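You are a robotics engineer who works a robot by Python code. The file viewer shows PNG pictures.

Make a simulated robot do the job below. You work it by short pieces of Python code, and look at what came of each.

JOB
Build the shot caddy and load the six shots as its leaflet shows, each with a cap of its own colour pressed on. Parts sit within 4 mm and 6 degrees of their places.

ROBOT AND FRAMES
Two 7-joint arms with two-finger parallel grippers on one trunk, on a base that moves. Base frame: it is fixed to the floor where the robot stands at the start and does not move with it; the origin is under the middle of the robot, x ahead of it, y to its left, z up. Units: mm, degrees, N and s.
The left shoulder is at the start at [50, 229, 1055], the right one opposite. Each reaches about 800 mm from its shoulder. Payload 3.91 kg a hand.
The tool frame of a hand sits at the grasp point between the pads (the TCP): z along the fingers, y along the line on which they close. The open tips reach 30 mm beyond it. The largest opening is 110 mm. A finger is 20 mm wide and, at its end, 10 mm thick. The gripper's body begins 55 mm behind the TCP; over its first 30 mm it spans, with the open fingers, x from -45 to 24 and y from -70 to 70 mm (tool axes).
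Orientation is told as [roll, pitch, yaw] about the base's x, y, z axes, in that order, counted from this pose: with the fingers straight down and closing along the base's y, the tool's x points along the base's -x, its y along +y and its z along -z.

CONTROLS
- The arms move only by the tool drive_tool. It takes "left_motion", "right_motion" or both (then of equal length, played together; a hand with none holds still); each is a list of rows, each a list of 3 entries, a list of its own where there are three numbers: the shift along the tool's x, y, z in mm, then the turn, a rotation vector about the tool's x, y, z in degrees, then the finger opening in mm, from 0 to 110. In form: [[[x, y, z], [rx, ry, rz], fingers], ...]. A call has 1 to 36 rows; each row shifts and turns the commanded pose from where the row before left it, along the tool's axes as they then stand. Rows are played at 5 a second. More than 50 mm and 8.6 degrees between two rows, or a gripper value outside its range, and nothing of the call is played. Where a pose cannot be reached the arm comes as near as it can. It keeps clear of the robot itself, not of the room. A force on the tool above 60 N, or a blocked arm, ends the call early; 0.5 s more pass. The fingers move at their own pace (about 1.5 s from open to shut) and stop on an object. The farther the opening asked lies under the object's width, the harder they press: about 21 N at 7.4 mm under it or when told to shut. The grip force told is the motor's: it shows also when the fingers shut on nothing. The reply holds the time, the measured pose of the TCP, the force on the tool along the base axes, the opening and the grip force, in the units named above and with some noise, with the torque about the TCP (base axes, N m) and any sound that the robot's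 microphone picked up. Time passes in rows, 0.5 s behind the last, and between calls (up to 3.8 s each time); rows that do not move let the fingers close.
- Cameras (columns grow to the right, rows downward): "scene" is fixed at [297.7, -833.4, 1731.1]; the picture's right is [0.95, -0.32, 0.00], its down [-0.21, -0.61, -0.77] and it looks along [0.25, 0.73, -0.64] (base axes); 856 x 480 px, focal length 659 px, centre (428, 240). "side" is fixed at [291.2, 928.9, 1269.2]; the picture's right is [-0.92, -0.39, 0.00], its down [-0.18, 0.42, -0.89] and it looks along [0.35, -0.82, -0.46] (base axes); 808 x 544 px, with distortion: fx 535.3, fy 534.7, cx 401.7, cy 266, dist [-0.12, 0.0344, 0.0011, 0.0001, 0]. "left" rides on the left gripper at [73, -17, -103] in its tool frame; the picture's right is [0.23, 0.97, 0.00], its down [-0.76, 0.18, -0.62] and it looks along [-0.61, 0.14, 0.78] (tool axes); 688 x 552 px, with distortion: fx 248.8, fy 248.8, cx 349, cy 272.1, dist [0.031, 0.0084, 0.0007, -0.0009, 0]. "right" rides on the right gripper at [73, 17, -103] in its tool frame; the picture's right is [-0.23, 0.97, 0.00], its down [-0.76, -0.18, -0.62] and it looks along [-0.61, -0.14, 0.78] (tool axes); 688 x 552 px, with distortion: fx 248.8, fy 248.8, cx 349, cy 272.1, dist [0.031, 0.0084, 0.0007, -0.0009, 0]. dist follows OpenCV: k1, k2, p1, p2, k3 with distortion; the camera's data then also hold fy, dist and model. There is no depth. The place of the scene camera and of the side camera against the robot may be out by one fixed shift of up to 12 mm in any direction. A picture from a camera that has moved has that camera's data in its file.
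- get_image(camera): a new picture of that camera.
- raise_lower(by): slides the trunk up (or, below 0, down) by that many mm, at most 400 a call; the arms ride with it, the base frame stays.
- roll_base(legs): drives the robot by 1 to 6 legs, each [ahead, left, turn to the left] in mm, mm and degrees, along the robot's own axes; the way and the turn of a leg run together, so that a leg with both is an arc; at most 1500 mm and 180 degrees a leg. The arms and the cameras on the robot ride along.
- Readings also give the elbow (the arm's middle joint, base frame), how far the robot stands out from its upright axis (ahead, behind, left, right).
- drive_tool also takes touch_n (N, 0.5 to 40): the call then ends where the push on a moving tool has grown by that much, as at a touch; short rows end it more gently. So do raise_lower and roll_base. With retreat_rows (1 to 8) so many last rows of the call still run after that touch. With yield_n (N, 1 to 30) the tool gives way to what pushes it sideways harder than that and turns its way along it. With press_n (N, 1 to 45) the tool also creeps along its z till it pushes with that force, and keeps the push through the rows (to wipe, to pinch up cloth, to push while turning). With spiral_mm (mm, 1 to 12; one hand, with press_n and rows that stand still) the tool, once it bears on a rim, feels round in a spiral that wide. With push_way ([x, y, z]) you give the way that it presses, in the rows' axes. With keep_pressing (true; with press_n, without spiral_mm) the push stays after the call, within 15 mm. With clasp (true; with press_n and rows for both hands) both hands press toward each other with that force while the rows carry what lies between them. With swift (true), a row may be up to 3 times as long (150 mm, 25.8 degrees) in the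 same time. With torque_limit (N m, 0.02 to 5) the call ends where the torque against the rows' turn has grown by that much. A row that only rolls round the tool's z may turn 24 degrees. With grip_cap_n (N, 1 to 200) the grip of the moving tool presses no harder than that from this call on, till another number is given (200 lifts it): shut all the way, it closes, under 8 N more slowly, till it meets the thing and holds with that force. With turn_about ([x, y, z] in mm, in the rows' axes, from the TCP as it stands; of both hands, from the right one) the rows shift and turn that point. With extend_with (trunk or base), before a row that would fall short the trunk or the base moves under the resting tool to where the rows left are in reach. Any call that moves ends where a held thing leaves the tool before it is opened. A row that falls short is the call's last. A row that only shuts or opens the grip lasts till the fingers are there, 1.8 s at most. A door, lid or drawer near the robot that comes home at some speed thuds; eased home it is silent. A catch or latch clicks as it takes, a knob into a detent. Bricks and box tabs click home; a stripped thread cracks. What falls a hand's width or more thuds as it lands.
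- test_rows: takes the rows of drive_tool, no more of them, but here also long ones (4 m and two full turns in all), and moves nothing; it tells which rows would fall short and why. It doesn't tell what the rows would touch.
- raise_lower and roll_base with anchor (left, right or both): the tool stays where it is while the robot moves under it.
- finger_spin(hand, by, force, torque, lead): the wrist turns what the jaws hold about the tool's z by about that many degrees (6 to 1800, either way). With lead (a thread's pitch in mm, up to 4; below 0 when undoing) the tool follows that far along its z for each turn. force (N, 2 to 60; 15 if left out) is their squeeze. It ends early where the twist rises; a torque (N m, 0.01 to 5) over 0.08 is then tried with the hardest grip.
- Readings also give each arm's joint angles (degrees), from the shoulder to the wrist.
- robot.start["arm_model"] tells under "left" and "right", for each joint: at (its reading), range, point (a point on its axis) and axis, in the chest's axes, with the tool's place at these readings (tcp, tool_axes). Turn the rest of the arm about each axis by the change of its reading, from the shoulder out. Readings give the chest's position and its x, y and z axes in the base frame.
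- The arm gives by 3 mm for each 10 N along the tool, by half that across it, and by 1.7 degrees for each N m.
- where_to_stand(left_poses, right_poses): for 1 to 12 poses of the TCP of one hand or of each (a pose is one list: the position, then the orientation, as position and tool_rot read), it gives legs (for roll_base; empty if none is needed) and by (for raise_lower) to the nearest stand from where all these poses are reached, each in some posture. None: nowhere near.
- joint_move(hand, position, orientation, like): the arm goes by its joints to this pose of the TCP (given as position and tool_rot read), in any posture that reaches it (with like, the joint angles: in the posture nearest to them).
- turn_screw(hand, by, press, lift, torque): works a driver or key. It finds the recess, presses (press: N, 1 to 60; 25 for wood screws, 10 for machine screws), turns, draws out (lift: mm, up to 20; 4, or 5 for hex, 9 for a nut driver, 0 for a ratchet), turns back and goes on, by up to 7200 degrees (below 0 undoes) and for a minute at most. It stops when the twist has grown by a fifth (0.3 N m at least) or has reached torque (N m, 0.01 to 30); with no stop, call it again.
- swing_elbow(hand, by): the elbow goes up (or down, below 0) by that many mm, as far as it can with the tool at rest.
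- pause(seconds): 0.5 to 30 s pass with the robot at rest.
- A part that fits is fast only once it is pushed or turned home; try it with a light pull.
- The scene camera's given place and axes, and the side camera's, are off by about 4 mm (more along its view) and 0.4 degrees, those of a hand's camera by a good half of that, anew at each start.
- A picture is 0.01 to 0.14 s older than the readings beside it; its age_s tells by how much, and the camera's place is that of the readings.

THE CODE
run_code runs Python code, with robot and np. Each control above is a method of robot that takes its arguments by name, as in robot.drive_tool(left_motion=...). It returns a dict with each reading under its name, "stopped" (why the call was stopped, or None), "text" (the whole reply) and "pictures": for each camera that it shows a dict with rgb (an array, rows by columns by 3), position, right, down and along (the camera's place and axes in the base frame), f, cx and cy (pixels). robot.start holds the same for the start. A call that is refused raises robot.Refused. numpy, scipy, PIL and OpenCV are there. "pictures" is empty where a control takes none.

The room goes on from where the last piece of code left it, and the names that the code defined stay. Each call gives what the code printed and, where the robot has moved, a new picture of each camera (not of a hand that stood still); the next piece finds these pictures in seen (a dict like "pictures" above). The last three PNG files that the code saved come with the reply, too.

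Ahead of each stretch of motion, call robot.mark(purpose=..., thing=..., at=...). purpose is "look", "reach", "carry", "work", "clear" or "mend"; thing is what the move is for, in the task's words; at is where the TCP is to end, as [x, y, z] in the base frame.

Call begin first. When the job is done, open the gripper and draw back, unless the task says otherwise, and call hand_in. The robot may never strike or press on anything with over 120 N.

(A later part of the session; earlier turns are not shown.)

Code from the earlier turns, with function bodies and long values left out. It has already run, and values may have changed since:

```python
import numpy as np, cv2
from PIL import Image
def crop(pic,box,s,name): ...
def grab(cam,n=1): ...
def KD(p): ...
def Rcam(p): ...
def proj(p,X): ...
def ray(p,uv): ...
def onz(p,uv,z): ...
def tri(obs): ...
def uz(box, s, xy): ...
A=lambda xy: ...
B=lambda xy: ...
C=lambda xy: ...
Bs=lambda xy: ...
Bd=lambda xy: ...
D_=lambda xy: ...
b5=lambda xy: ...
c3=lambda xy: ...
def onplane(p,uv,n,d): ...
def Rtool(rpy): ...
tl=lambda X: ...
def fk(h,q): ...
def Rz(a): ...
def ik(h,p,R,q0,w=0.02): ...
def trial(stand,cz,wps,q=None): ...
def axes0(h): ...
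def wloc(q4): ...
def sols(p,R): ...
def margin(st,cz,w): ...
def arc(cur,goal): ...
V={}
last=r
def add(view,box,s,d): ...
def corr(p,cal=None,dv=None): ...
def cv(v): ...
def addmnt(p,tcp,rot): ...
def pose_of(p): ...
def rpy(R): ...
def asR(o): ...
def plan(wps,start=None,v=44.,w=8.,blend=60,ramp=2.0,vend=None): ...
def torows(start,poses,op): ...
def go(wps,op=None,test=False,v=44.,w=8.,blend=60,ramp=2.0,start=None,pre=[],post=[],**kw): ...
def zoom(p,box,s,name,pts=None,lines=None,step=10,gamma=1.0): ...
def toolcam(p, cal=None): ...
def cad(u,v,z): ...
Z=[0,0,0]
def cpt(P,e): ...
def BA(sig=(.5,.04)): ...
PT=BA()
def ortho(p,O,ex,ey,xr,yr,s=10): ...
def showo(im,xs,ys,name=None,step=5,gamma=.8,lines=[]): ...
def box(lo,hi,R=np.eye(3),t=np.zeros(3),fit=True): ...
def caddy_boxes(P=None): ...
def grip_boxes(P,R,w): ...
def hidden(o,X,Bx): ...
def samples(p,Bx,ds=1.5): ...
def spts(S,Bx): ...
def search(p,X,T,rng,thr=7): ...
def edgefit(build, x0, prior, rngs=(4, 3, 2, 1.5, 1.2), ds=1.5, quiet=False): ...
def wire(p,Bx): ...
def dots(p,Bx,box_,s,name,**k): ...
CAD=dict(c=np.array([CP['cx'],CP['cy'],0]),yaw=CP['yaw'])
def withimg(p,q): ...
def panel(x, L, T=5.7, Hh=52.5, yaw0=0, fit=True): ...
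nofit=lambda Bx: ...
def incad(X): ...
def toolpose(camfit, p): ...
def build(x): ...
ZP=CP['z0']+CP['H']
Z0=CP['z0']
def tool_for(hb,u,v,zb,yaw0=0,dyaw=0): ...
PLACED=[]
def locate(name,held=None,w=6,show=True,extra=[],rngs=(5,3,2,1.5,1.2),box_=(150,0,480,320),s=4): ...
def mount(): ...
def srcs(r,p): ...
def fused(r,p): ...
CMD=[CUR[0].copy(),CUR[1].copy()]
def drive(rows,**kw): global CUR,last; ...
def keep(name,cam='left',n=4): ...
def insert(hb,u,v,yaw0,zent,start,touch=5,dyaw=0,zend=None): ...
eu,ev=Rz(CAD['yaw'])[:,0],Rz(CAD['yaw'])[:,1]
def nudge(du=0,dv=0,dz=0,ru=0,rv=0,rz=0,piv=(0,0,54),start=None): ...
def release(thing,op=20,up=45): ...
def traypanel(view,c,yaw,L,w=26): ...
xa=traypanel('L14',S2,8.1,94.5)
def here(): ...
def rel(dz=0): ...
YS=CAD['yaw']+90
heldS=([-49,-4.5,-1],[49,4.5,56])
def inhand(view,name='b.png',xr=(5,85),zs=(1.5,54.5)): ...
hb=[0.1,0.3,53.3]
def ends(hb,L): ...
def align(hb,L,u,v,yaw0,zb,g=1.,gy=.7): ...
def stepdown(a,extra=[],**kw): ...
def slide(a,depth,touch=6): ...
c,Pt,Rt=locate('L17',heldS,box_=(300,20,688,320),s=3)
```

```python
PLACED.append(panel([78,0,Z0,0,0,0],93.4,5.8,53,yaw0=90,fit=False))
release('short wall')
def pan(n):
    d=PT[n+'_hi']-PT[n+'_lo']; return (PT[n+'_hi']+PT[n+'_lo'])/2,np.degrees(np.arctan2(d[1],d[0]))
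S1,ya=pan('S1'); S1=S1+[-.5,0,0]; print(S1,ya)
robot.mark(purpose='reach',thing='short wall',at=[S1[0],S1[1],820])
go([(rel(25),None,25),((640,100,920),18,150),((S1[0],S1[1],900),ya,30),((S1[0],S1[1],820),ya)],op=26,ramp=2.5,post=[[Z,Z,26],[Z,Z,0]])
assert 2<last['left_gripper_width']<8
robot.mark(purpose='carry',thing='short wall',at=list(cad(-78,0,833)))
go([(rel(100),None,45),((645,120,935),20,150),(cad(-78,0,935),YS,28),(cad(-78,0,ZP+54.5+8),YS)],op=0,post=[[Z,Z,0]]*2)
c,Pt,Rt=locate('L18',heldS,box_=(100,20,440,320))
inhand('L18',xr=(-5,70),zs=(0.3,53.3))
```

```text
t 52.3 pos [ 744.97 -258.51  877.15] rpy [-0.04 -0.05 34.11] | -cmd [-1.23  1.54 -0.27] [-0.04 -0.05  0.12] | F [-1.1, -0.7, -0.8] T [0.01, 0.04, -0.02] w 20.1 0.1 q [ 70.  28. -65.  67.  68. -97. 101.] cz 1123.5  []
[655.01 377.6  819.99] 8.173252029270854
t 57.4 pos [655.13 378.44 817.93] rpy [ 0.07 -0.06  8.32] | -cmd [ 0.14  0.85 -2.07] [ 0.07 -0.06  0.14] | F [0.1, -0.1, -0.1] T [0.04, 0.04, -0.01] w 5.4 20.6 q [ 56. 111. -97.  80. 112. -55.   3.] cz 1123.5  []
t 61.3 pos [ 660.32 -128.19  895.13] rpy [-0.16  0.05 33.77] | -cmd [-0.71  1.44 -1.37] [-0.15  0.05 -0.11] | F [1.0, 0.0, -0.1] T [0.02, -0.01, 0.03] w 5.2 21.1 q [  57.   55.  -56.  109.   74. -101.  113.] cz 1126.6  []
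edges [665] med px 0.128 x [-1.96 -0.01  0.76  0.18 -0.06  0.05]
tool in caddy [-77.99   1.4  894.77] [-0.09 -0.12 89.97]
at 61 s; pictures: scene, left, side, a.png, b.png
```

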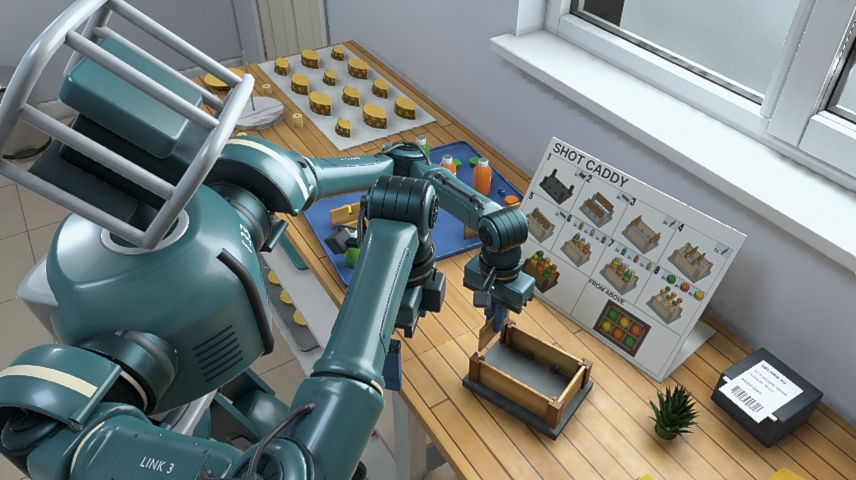

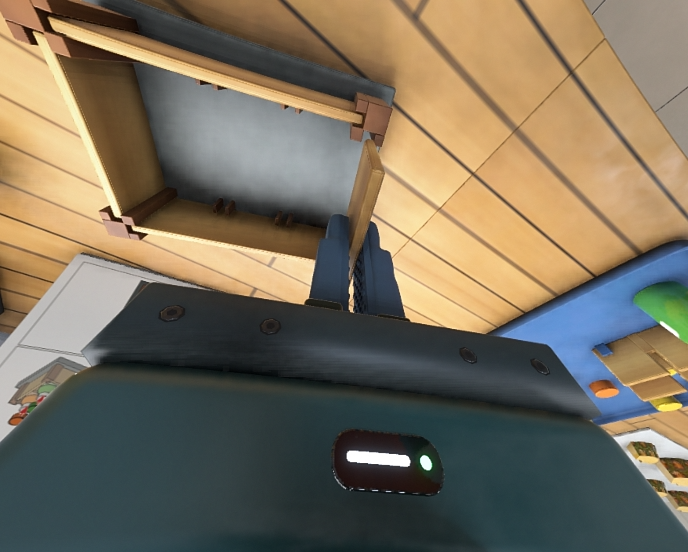

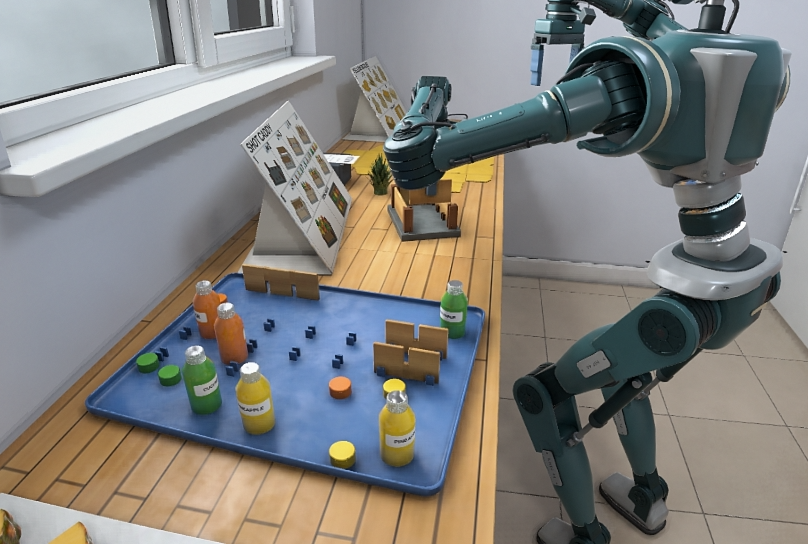

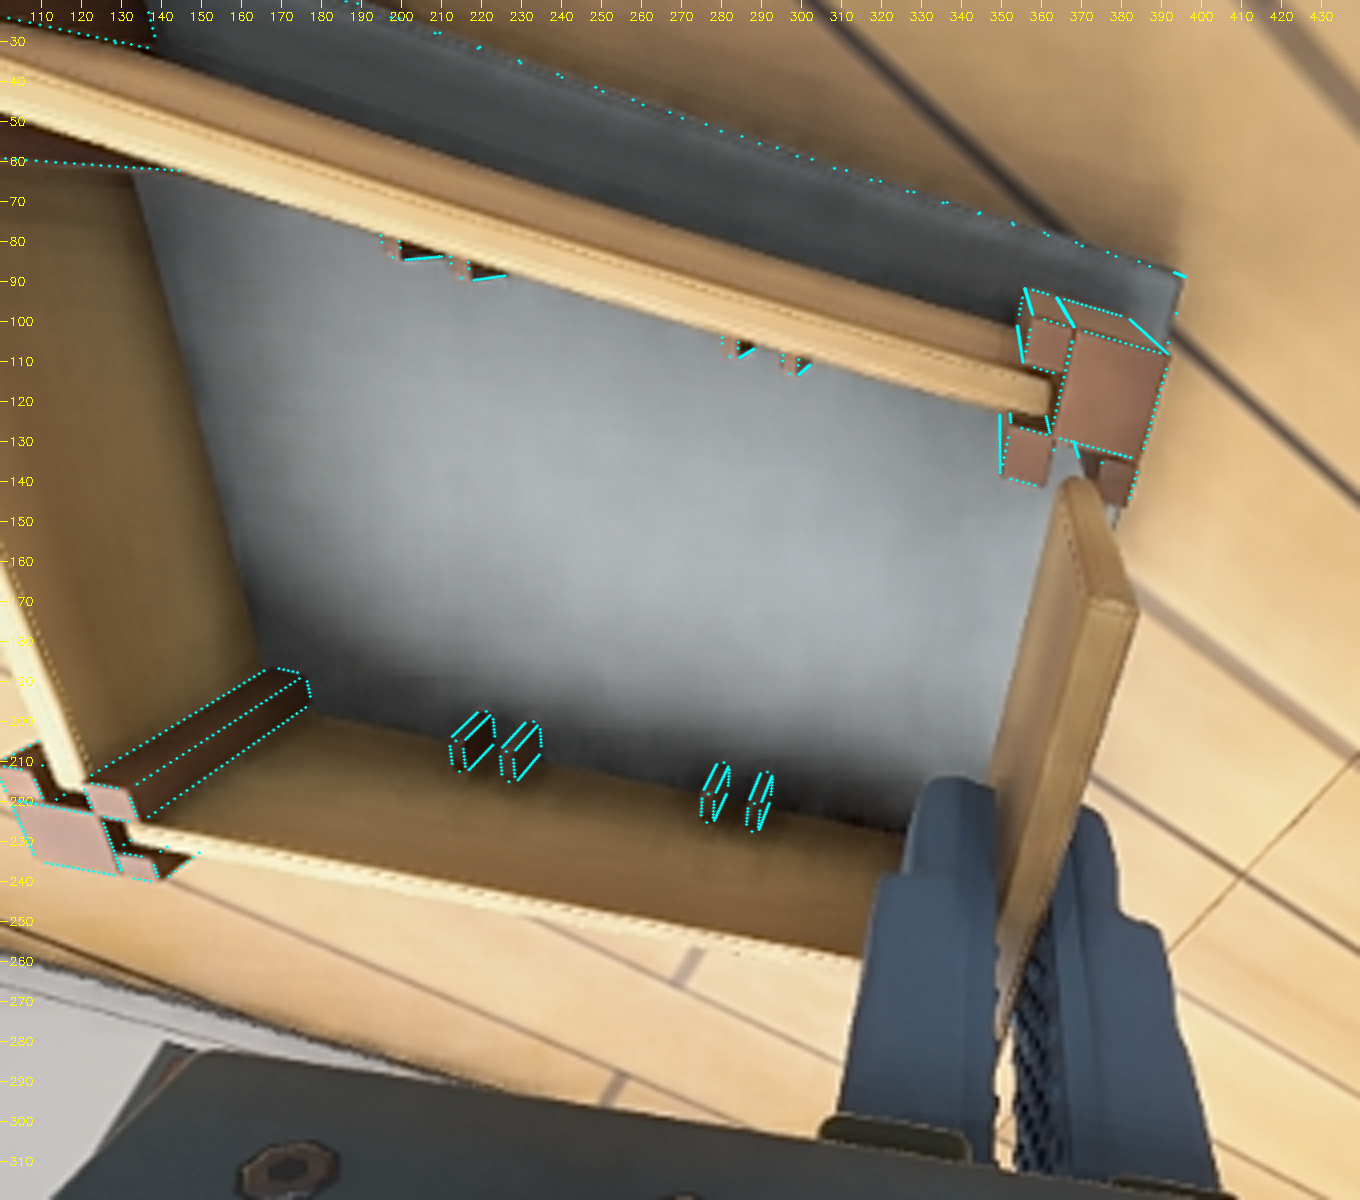

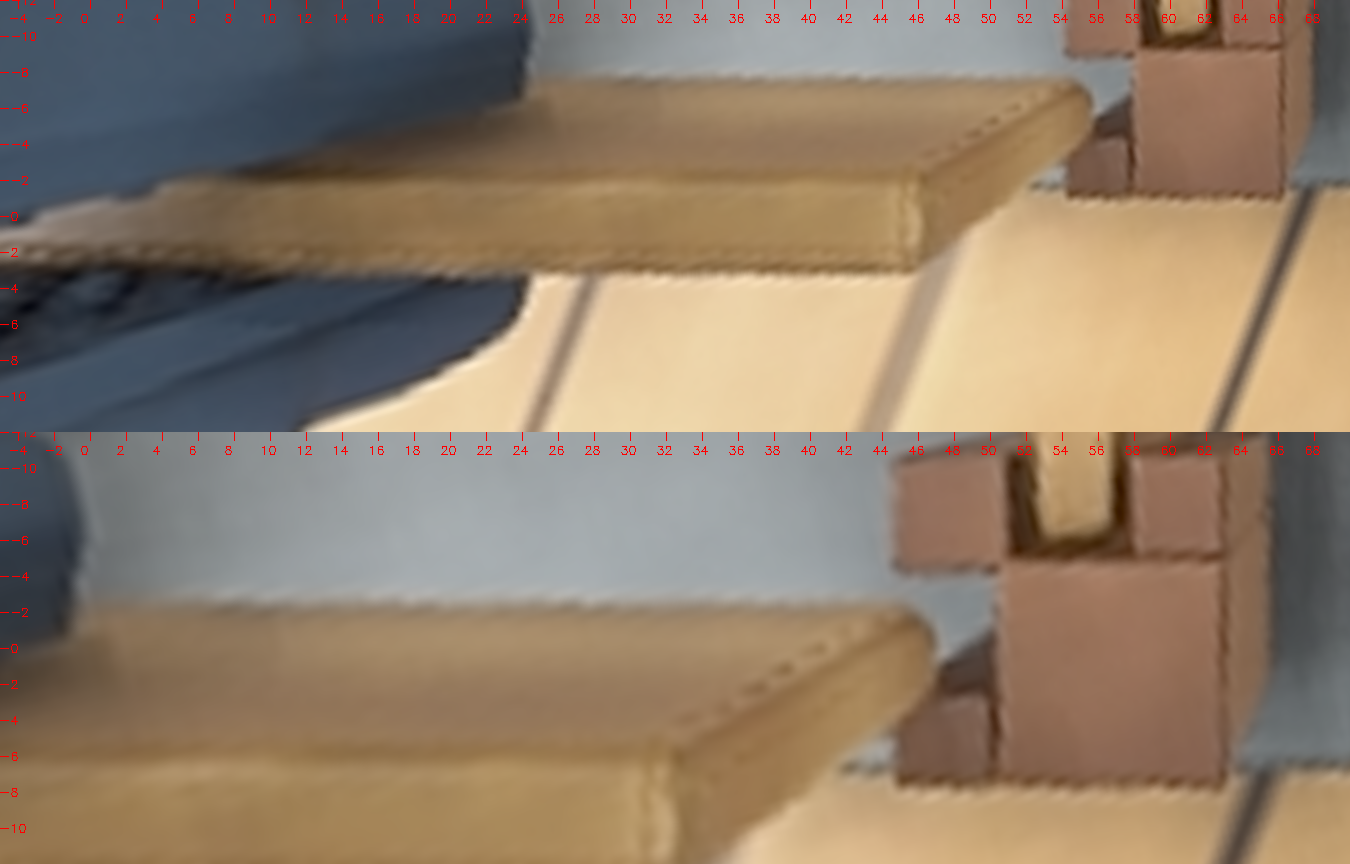

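```python
hb=[0.1,0.3,53.0]
slide(align(hb,93.4,-78,-.2,90,ZP+2.5,gy=.3),ZP+2.5-Z0)
c,Pt,Rt=locate('L19',heldS,box_=(50,20,440,320),s=3); print(ends(hb,93.4))
```

```text
ends [[-78.23 -45.28 841.67]
 [-78.2    1.42 841.77]
 [-78.18  48.12 841.87]] dyaw 0.03
t 65.0 pos [ 659.38 -129.58  831.59] rpy [-0.16  0.   33.73] | -cmd [-0.42  1.13  0.  ] [-0.16  0.   -0.16] | F [0.4, -0.3, -0.2] T [-0.01, -0.03, -0.02] w 5.2 20.8 q [ 50.  54. -59. 106.  68. -94. 111.] cz 1126.6 STOP stopped in row 8 (left hand): the force on the tool changed by as much []
edges [414] med px 0.148 x [-1.43 -0.59  1.03  0.3  -0.01 -0.01]
tool in caddy [-77.75  -0.33 830.8 ] [-0.08 -0.28 89.85]
[[-78.09 -46.87 777.57]
 [-77.97  -0.17 777.8 ]
 [-77.85  46.53 778.03]]
at 65 s; pictures: scene, left, side, a.png
```

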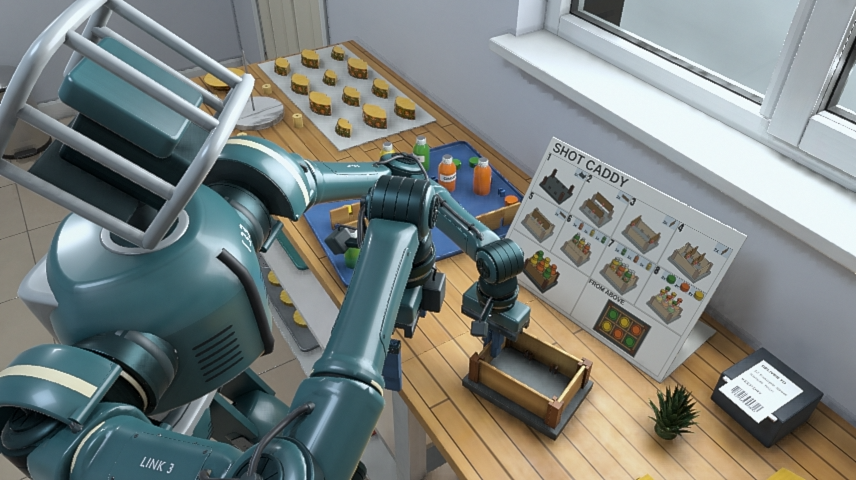

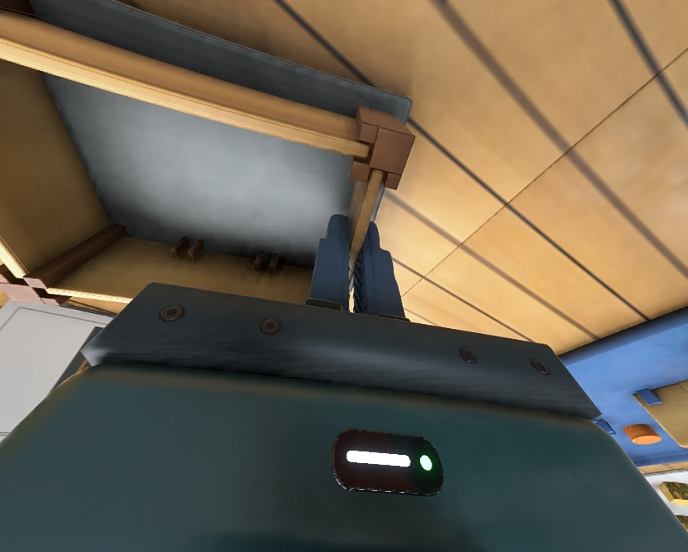

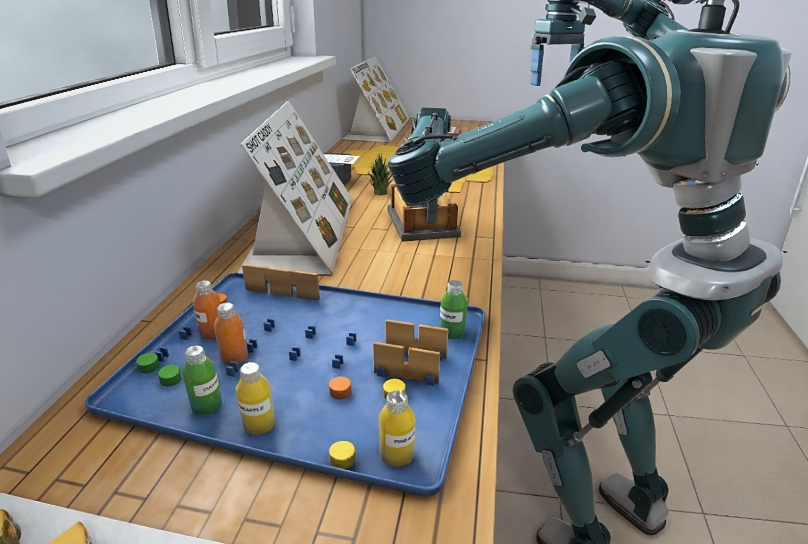

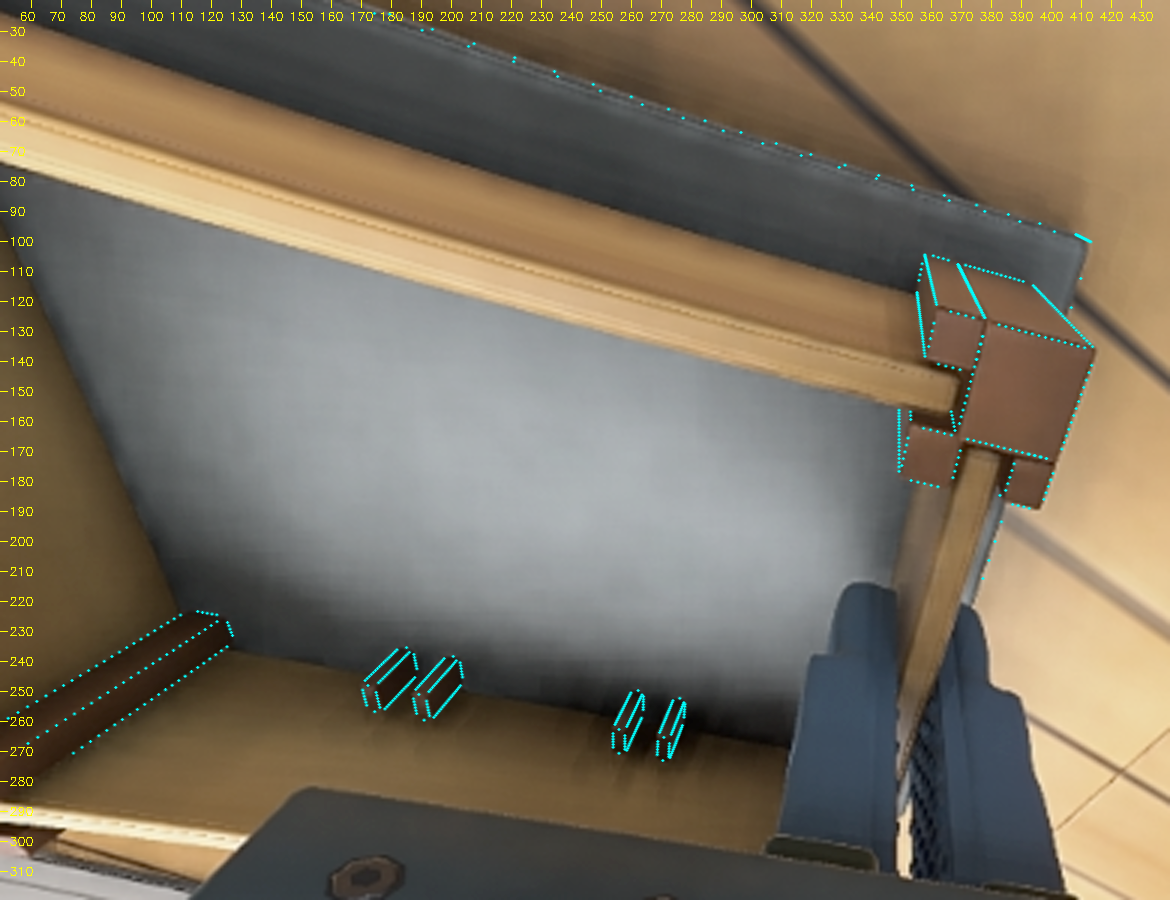

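```python
PLACED.append(panel([-78,0,Z0,0,0,0],93.4,5.8,53,yaw0=90,fit=False))
CMD[0]=CMD[0]+[-.3,1.1,-.5]
release('short wall')
D2,ya=pan('D2'); D2=D2+[-.5,0,0]; print(D2,ya)
robot.mark(purpose='reach',thing='cross divider',at=[D2[0],D2[1],817])
go([(rel(30),None,25),((610,120,920),20,150),((D2[0],D2[1],905),ya,30),((D2[0],D2[1],817),ya)],op=26,ramp=2.5,post=[[Z,Z,26],[Z,Z,0]])
assert 2<last['left_gripper_width']<8
keep('L20'); inhand('L20','c.png',xr=(-5,70),zs=(-2,51))
robot.mark(purpose='carry',thing='cross divider',at=list(cad(26,0,830)))
go([(rel(110),None,45),((630,110,935),20,150),(cad(26-1.4,-1,930),YS,28),(cad(26-1.4,-1,ZP+51+6),YS)],op=0,post=[[Z,Z,0]]*2)
heldD=([-50,-4.5,-4],[50,4.5,54])
c,Pt,Rt=locate('L21',heldD,box_=(240,40,580,320))
inhand('L21',xr=(-5,70),zs=(-2,51))
```

```text
t 66.4 pos [ 659.36 -128.79  876.82] rpy [-0.18 -0.01 33.8 ] | -cmd [-0.14  0.82  0.74] [-0.18 -0.01 -0.09] | F [0.3, 0.2, 1.3] T [-0.01, 0.0, 0.0] w 20.3 0.0 q [ 54.  54. -56. 108.  72. -99. 112.] cz 1126.6  []
[524.18 300.19 819.21] 7.626920261486168
t 70.7 pos [524.99 299.4  816.57] rpy [-0.29 -0.18  7.39] | -cmd [ 0.81 -0.79 -0.42] [-0.29 -0.18 -0.24] | F [-1.0, -0.8, 0.3] T [0.03, 0.04, -0.01] w 5.7 21.0 q [  54.  129. -105.  117.   93.  -41.   23.] cz 1126.8  []
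t 74.8 pos [ 717.48 -214.78  890.64] rpy [-0.16 -0.26 33.61] | -cmd [ 0.1   0.6  -0.36] [-0.15 -0.26 -0.27] | F [-1.1, -0.3, -0.5] T [-0.01, -0.02, 0.02] w 5.7 20.9 q [  66.   37.  -62.   84.   70. -100.  106.] cz 1125.5  []
edges [837] med px 0.18000000000000002 x [-1.03 -0.84  0.49  0.28  0.17  0.07]
tool in caddy [ 25.51  -0.14 890.09] [-0.26 -0.57 89.67]
at 75 s; pictures: scene, left, side, c.png, a.png, b.png
```

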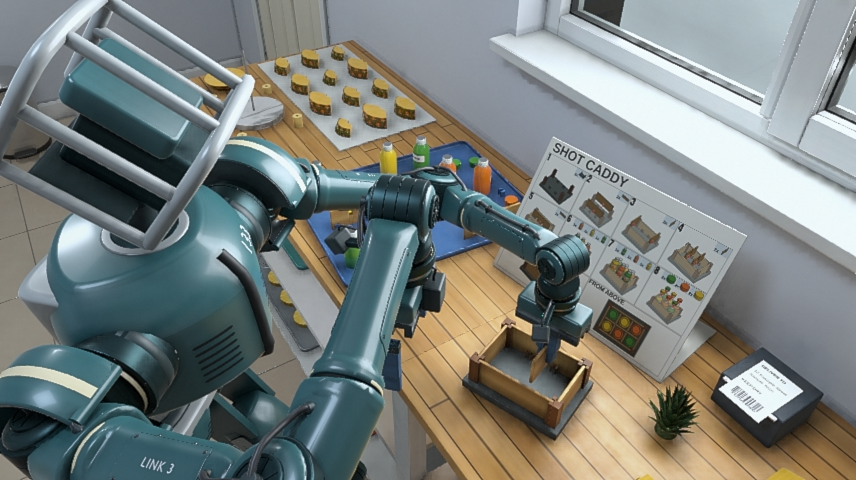

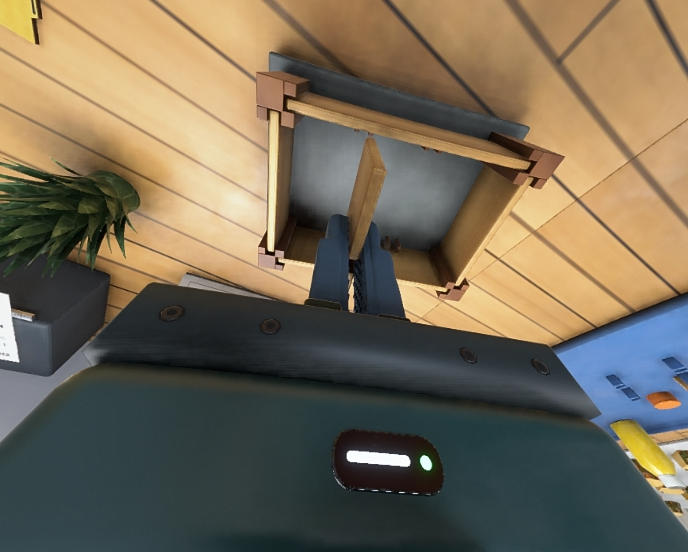

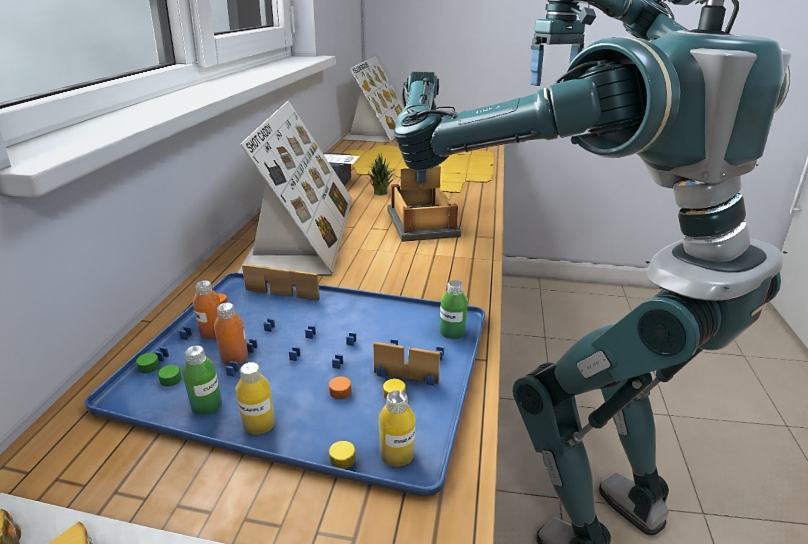

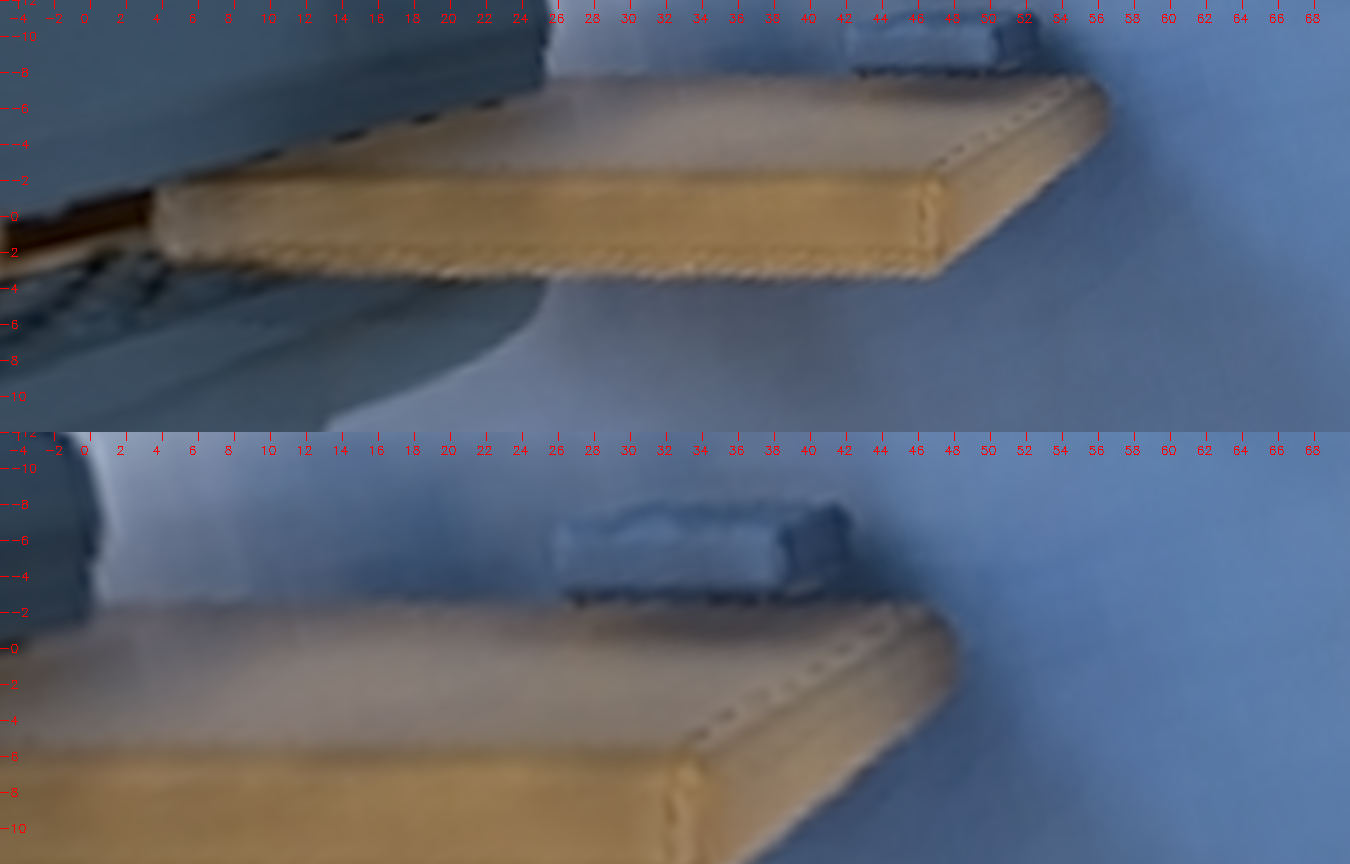

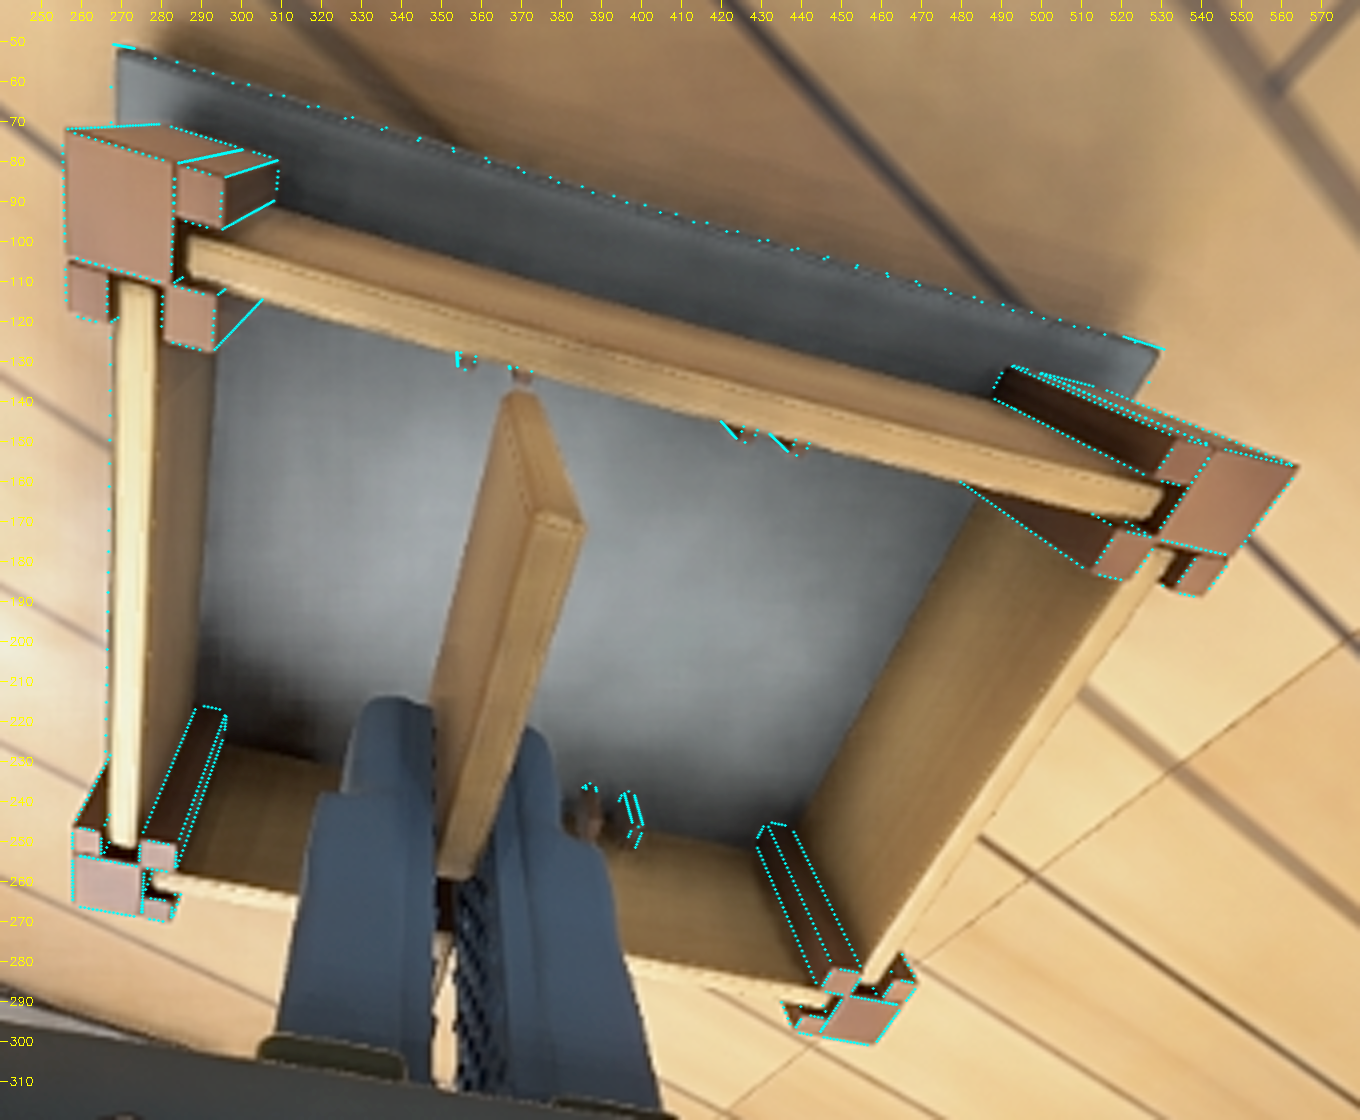

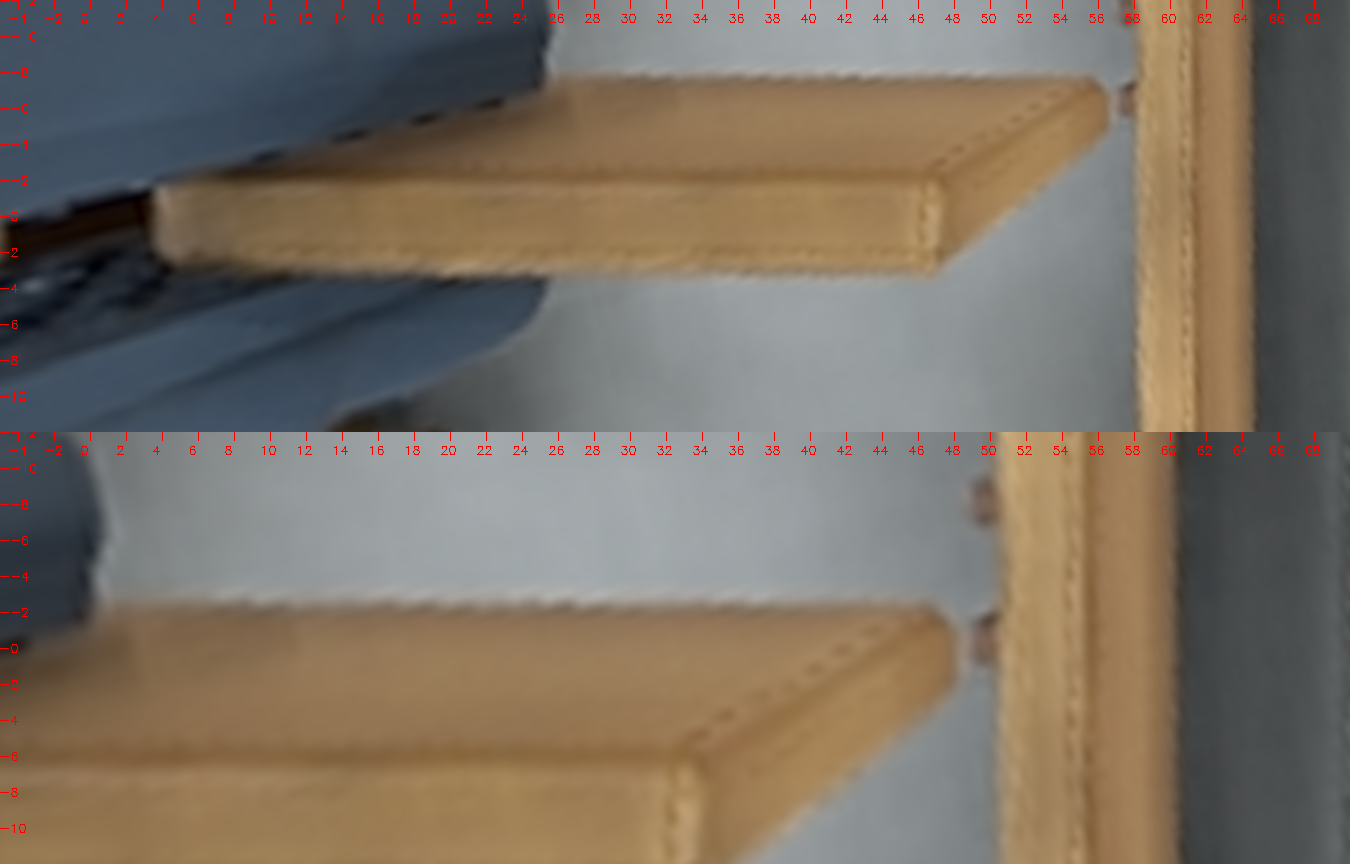

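```python
hb=[0.4,0.3,51.0]; print(ends(hb,95.2))
im,xs,ys=ortho(c,cad(0,0,Z0+53),eu,-ev,(-92,92),(-66,66),8)
showo(im,xs,ys,'a.png',step=10,lines=[[(-92,y),(92,y)] for y in(-49,49)])
```

```text
[[ 25.18 -47.62 838.62]
 [ 25.45  -0.03 839.09]
 [ 25.72  47.57 839.57]]
at 75 s; pictures: a.png
```

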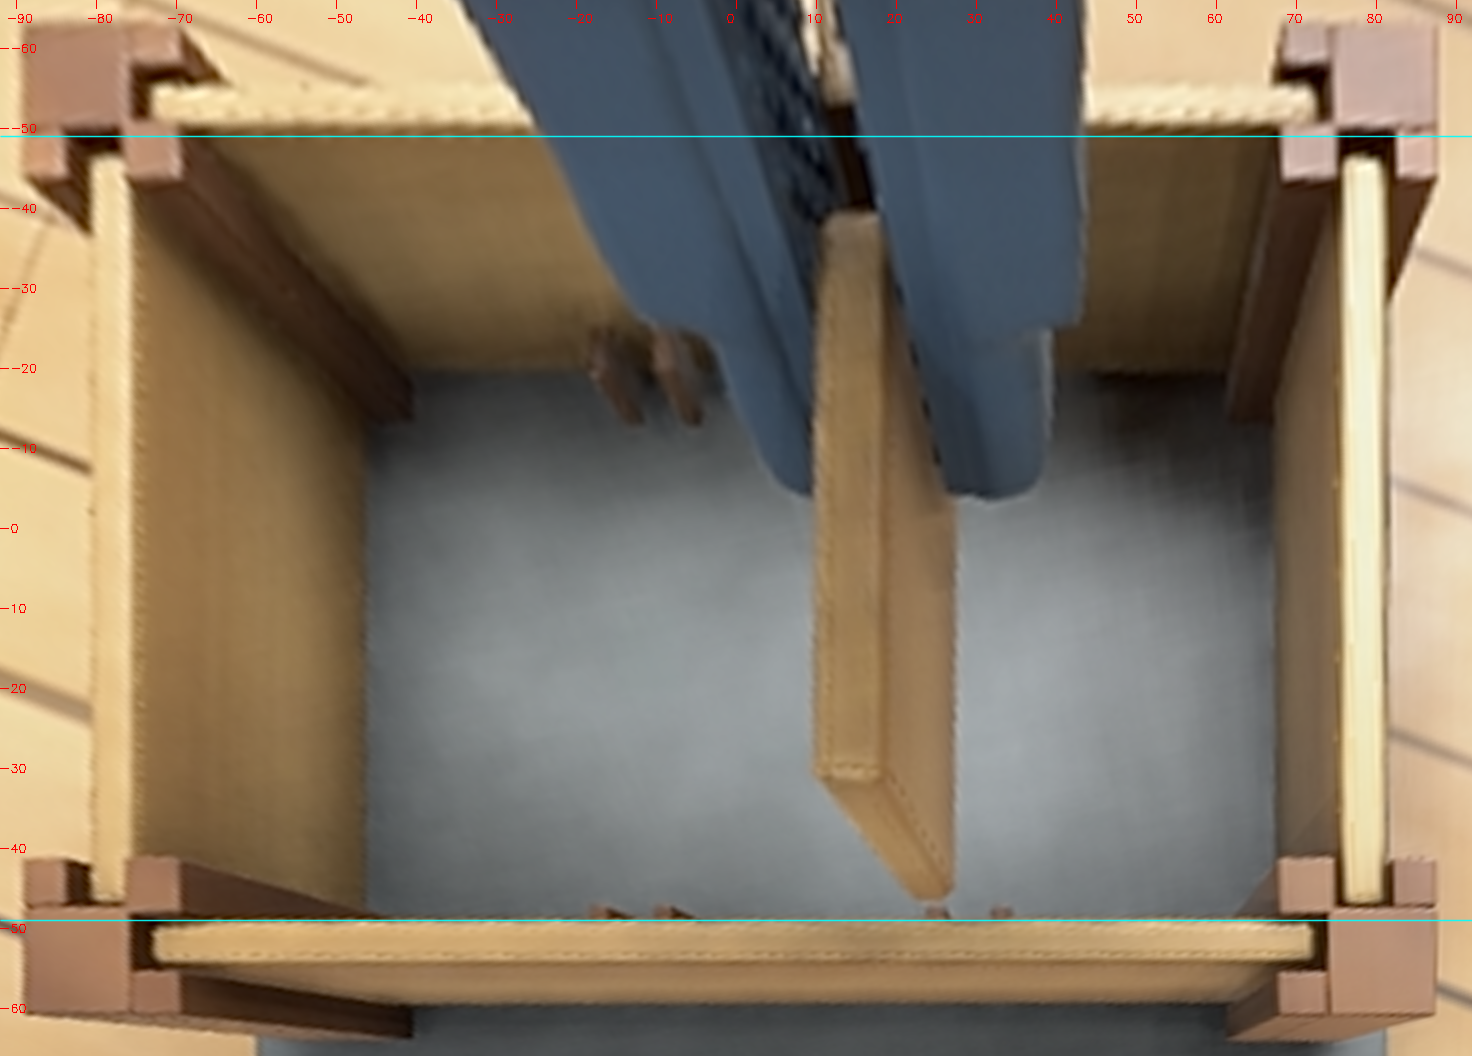

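```python
slide(align(hb,95.2,26,0,90,ZP+1,gy=.4),ZP+1-Z0)
c,Pt,Rt=locate('L22',heldD,box_=(150,20,688,320),s=2.5); print(ends(hb,95.2))
```

```text
ends [[ 25.18 -47.62 838.62]
 [ 25.45  -0.03 839.09]
 [ 25.72  47.57 839.57]] dyaw 0.33
t 78.0 pos [ 717.8  -215.72  829.13] rpy [-0.14 -0.19 34.16] | -cmd [0.1  0.1  0.69] [-0.14 -0.19  0.15] | F [0.5, 0.5, 0.8] T [-0.01, 0.04, -0.03] w 5.7 21.0 q [ 61.  36. -64.  81.  66. -94. 105.] cz 1125.6  []
edges [567] med px 0.13999999999999999 x [-1.19 -0.36  0.56  0.12  0.12 -0.02]
tool in caddy [ 26.47  -0.24 828.63] [-0.2  -0.33 90.19]
[[ 26.5  -47.94 777.35]
 [ 26.34  -0.34 777.63]
 [ 26.19  47.26 777.9 ]]
at 78 s; pictures: scene, left, side, a.png
```

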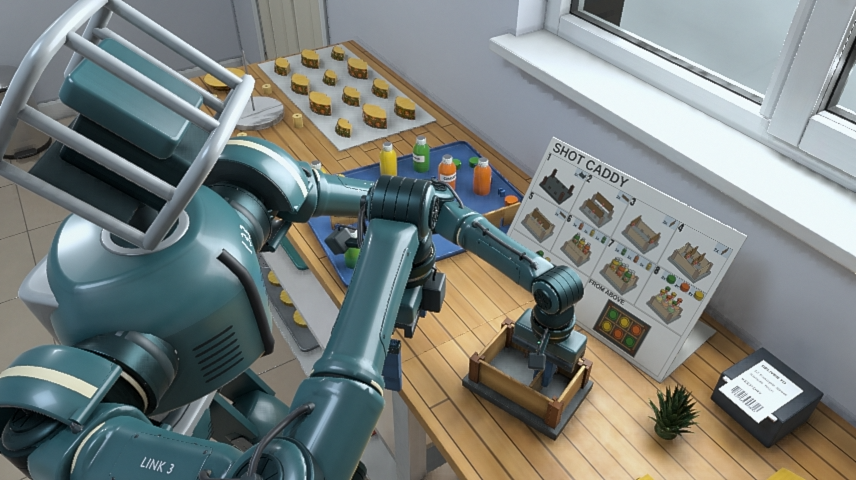

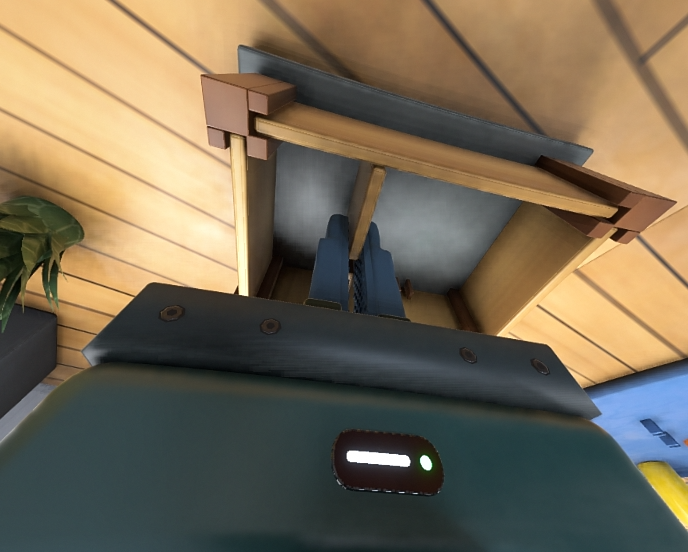

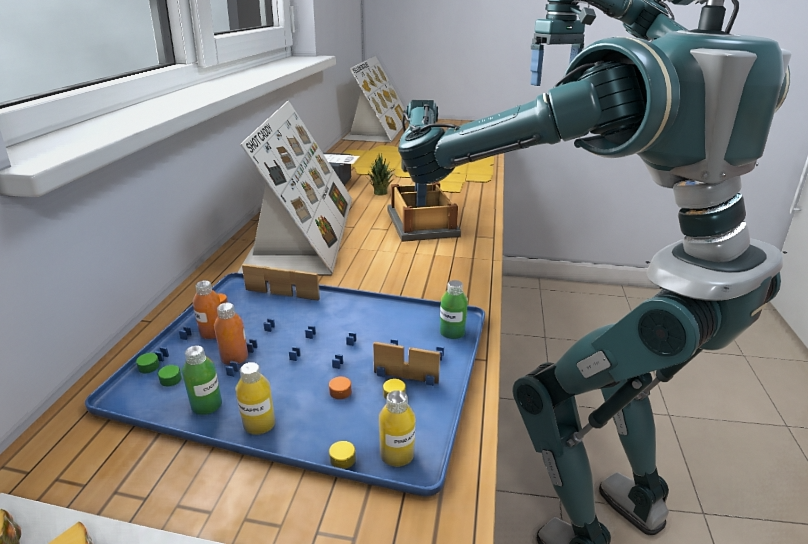

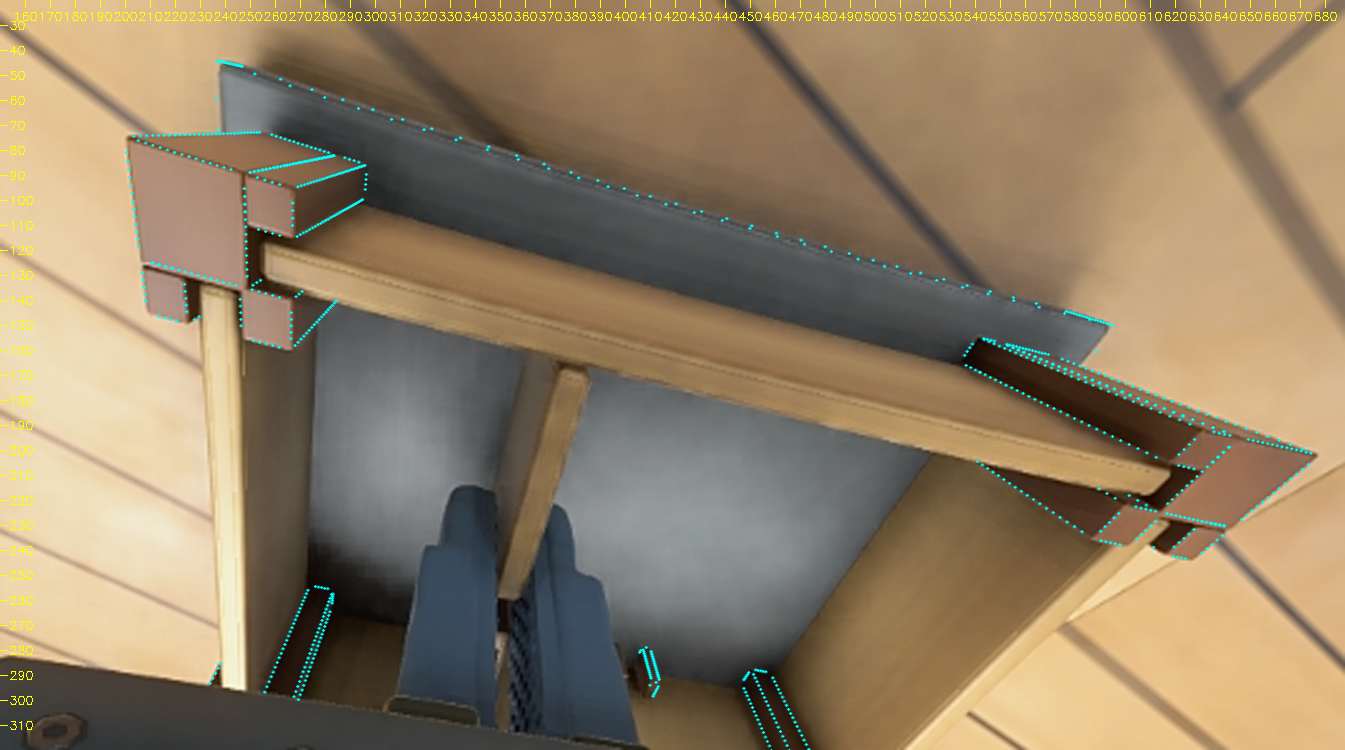

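```python
PLACED.append(panel([26,0,Z0,0,0,0],95.2,5.8,53,yaw0=90,fit=False))
release('cross divider',up=48)
D1,ya=pan('D1'); D1=D1+[-.5,0,0]; print(D1,ya)
robot.mark(purpose='reach',thing='cross divider',at=[D1[0],D1[1],817])
go([(rel(30),None,25),((610,140,920),20,150),((D1[0],D1[1],905),ya,30),((D1[0],D1[1],817),ya)],op=24,ramp=2.5,post=[[Z,Z,24],[Z,Z,0]])
assert 2<last['left_gripper_width']<8
robot.mark(purpose='carry',thing='cross divider',at=list(cad(-26,0,830)))
go([(rel(110),None,45),((625,130,935),20,150),(cad(-26-1,-1,930),YS,28),(cad(-26-1,-1,ZP+51+6),YS)],op=0,post=[[Z,Z,0]]*2)
c,Pt,Rt=locate('L23',heldD,box_=(160,20,500,320))
inhand('L23',xr=(-5,70),zs=(-2,51))
```

```text
t 79.5 pos [ 718.14 -216.73  877.25] rpy [-0.16 -0.19 34.14] | -cmd [ 0.43 -0.91  0.82] [-0.16 -0.19  0.14] | F [-0.9, -0.7, 0.6] T [0.0, 0.02, 0.01] w 19.8 0.1 q [ 65.  37. -63.  83.  69. -99. 106.] cz 1127.9  []
[516.33 359.8  819.22] 7.507461525023279
t 84.5 pos [516.91 359.2  817.17] rpy [0.13 0.04 7.62] | -cmd [ 0.59 -0.59  0.18] [0.13 0.04 0.11] | F [-0.2, 0.5, 0.8] T [0.02, 0.0, 0.04] w 5.8 21.9 q [  63.  132. -110.  107.   98.  -47.    8.] cz 1127.3  []
t 88.6 pos [ 688.69 -173.92  891.62] rpy [-0.2  -0.01 33.72] | -cmd [ 0.07 -1.39  0.62] [-0.2  -0.01 -0.16] | F [0.5, 0.1, -0.8] T [-0.02, 0.01, 0.03] w 5.8 20.9 q [  63.   46.  -61.   97.   73. -100.  111.] cz 1126.1  []
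edges [678] med px 0.188 x [-1.14 -0.51  1.59  0.17  0.03  0.02]
tool in caddy [-24.83  -0.58 890.28] [-0.19 -0.18 89.84]
at 89 s; pictures: scene, left, side, a.png, b.png
```

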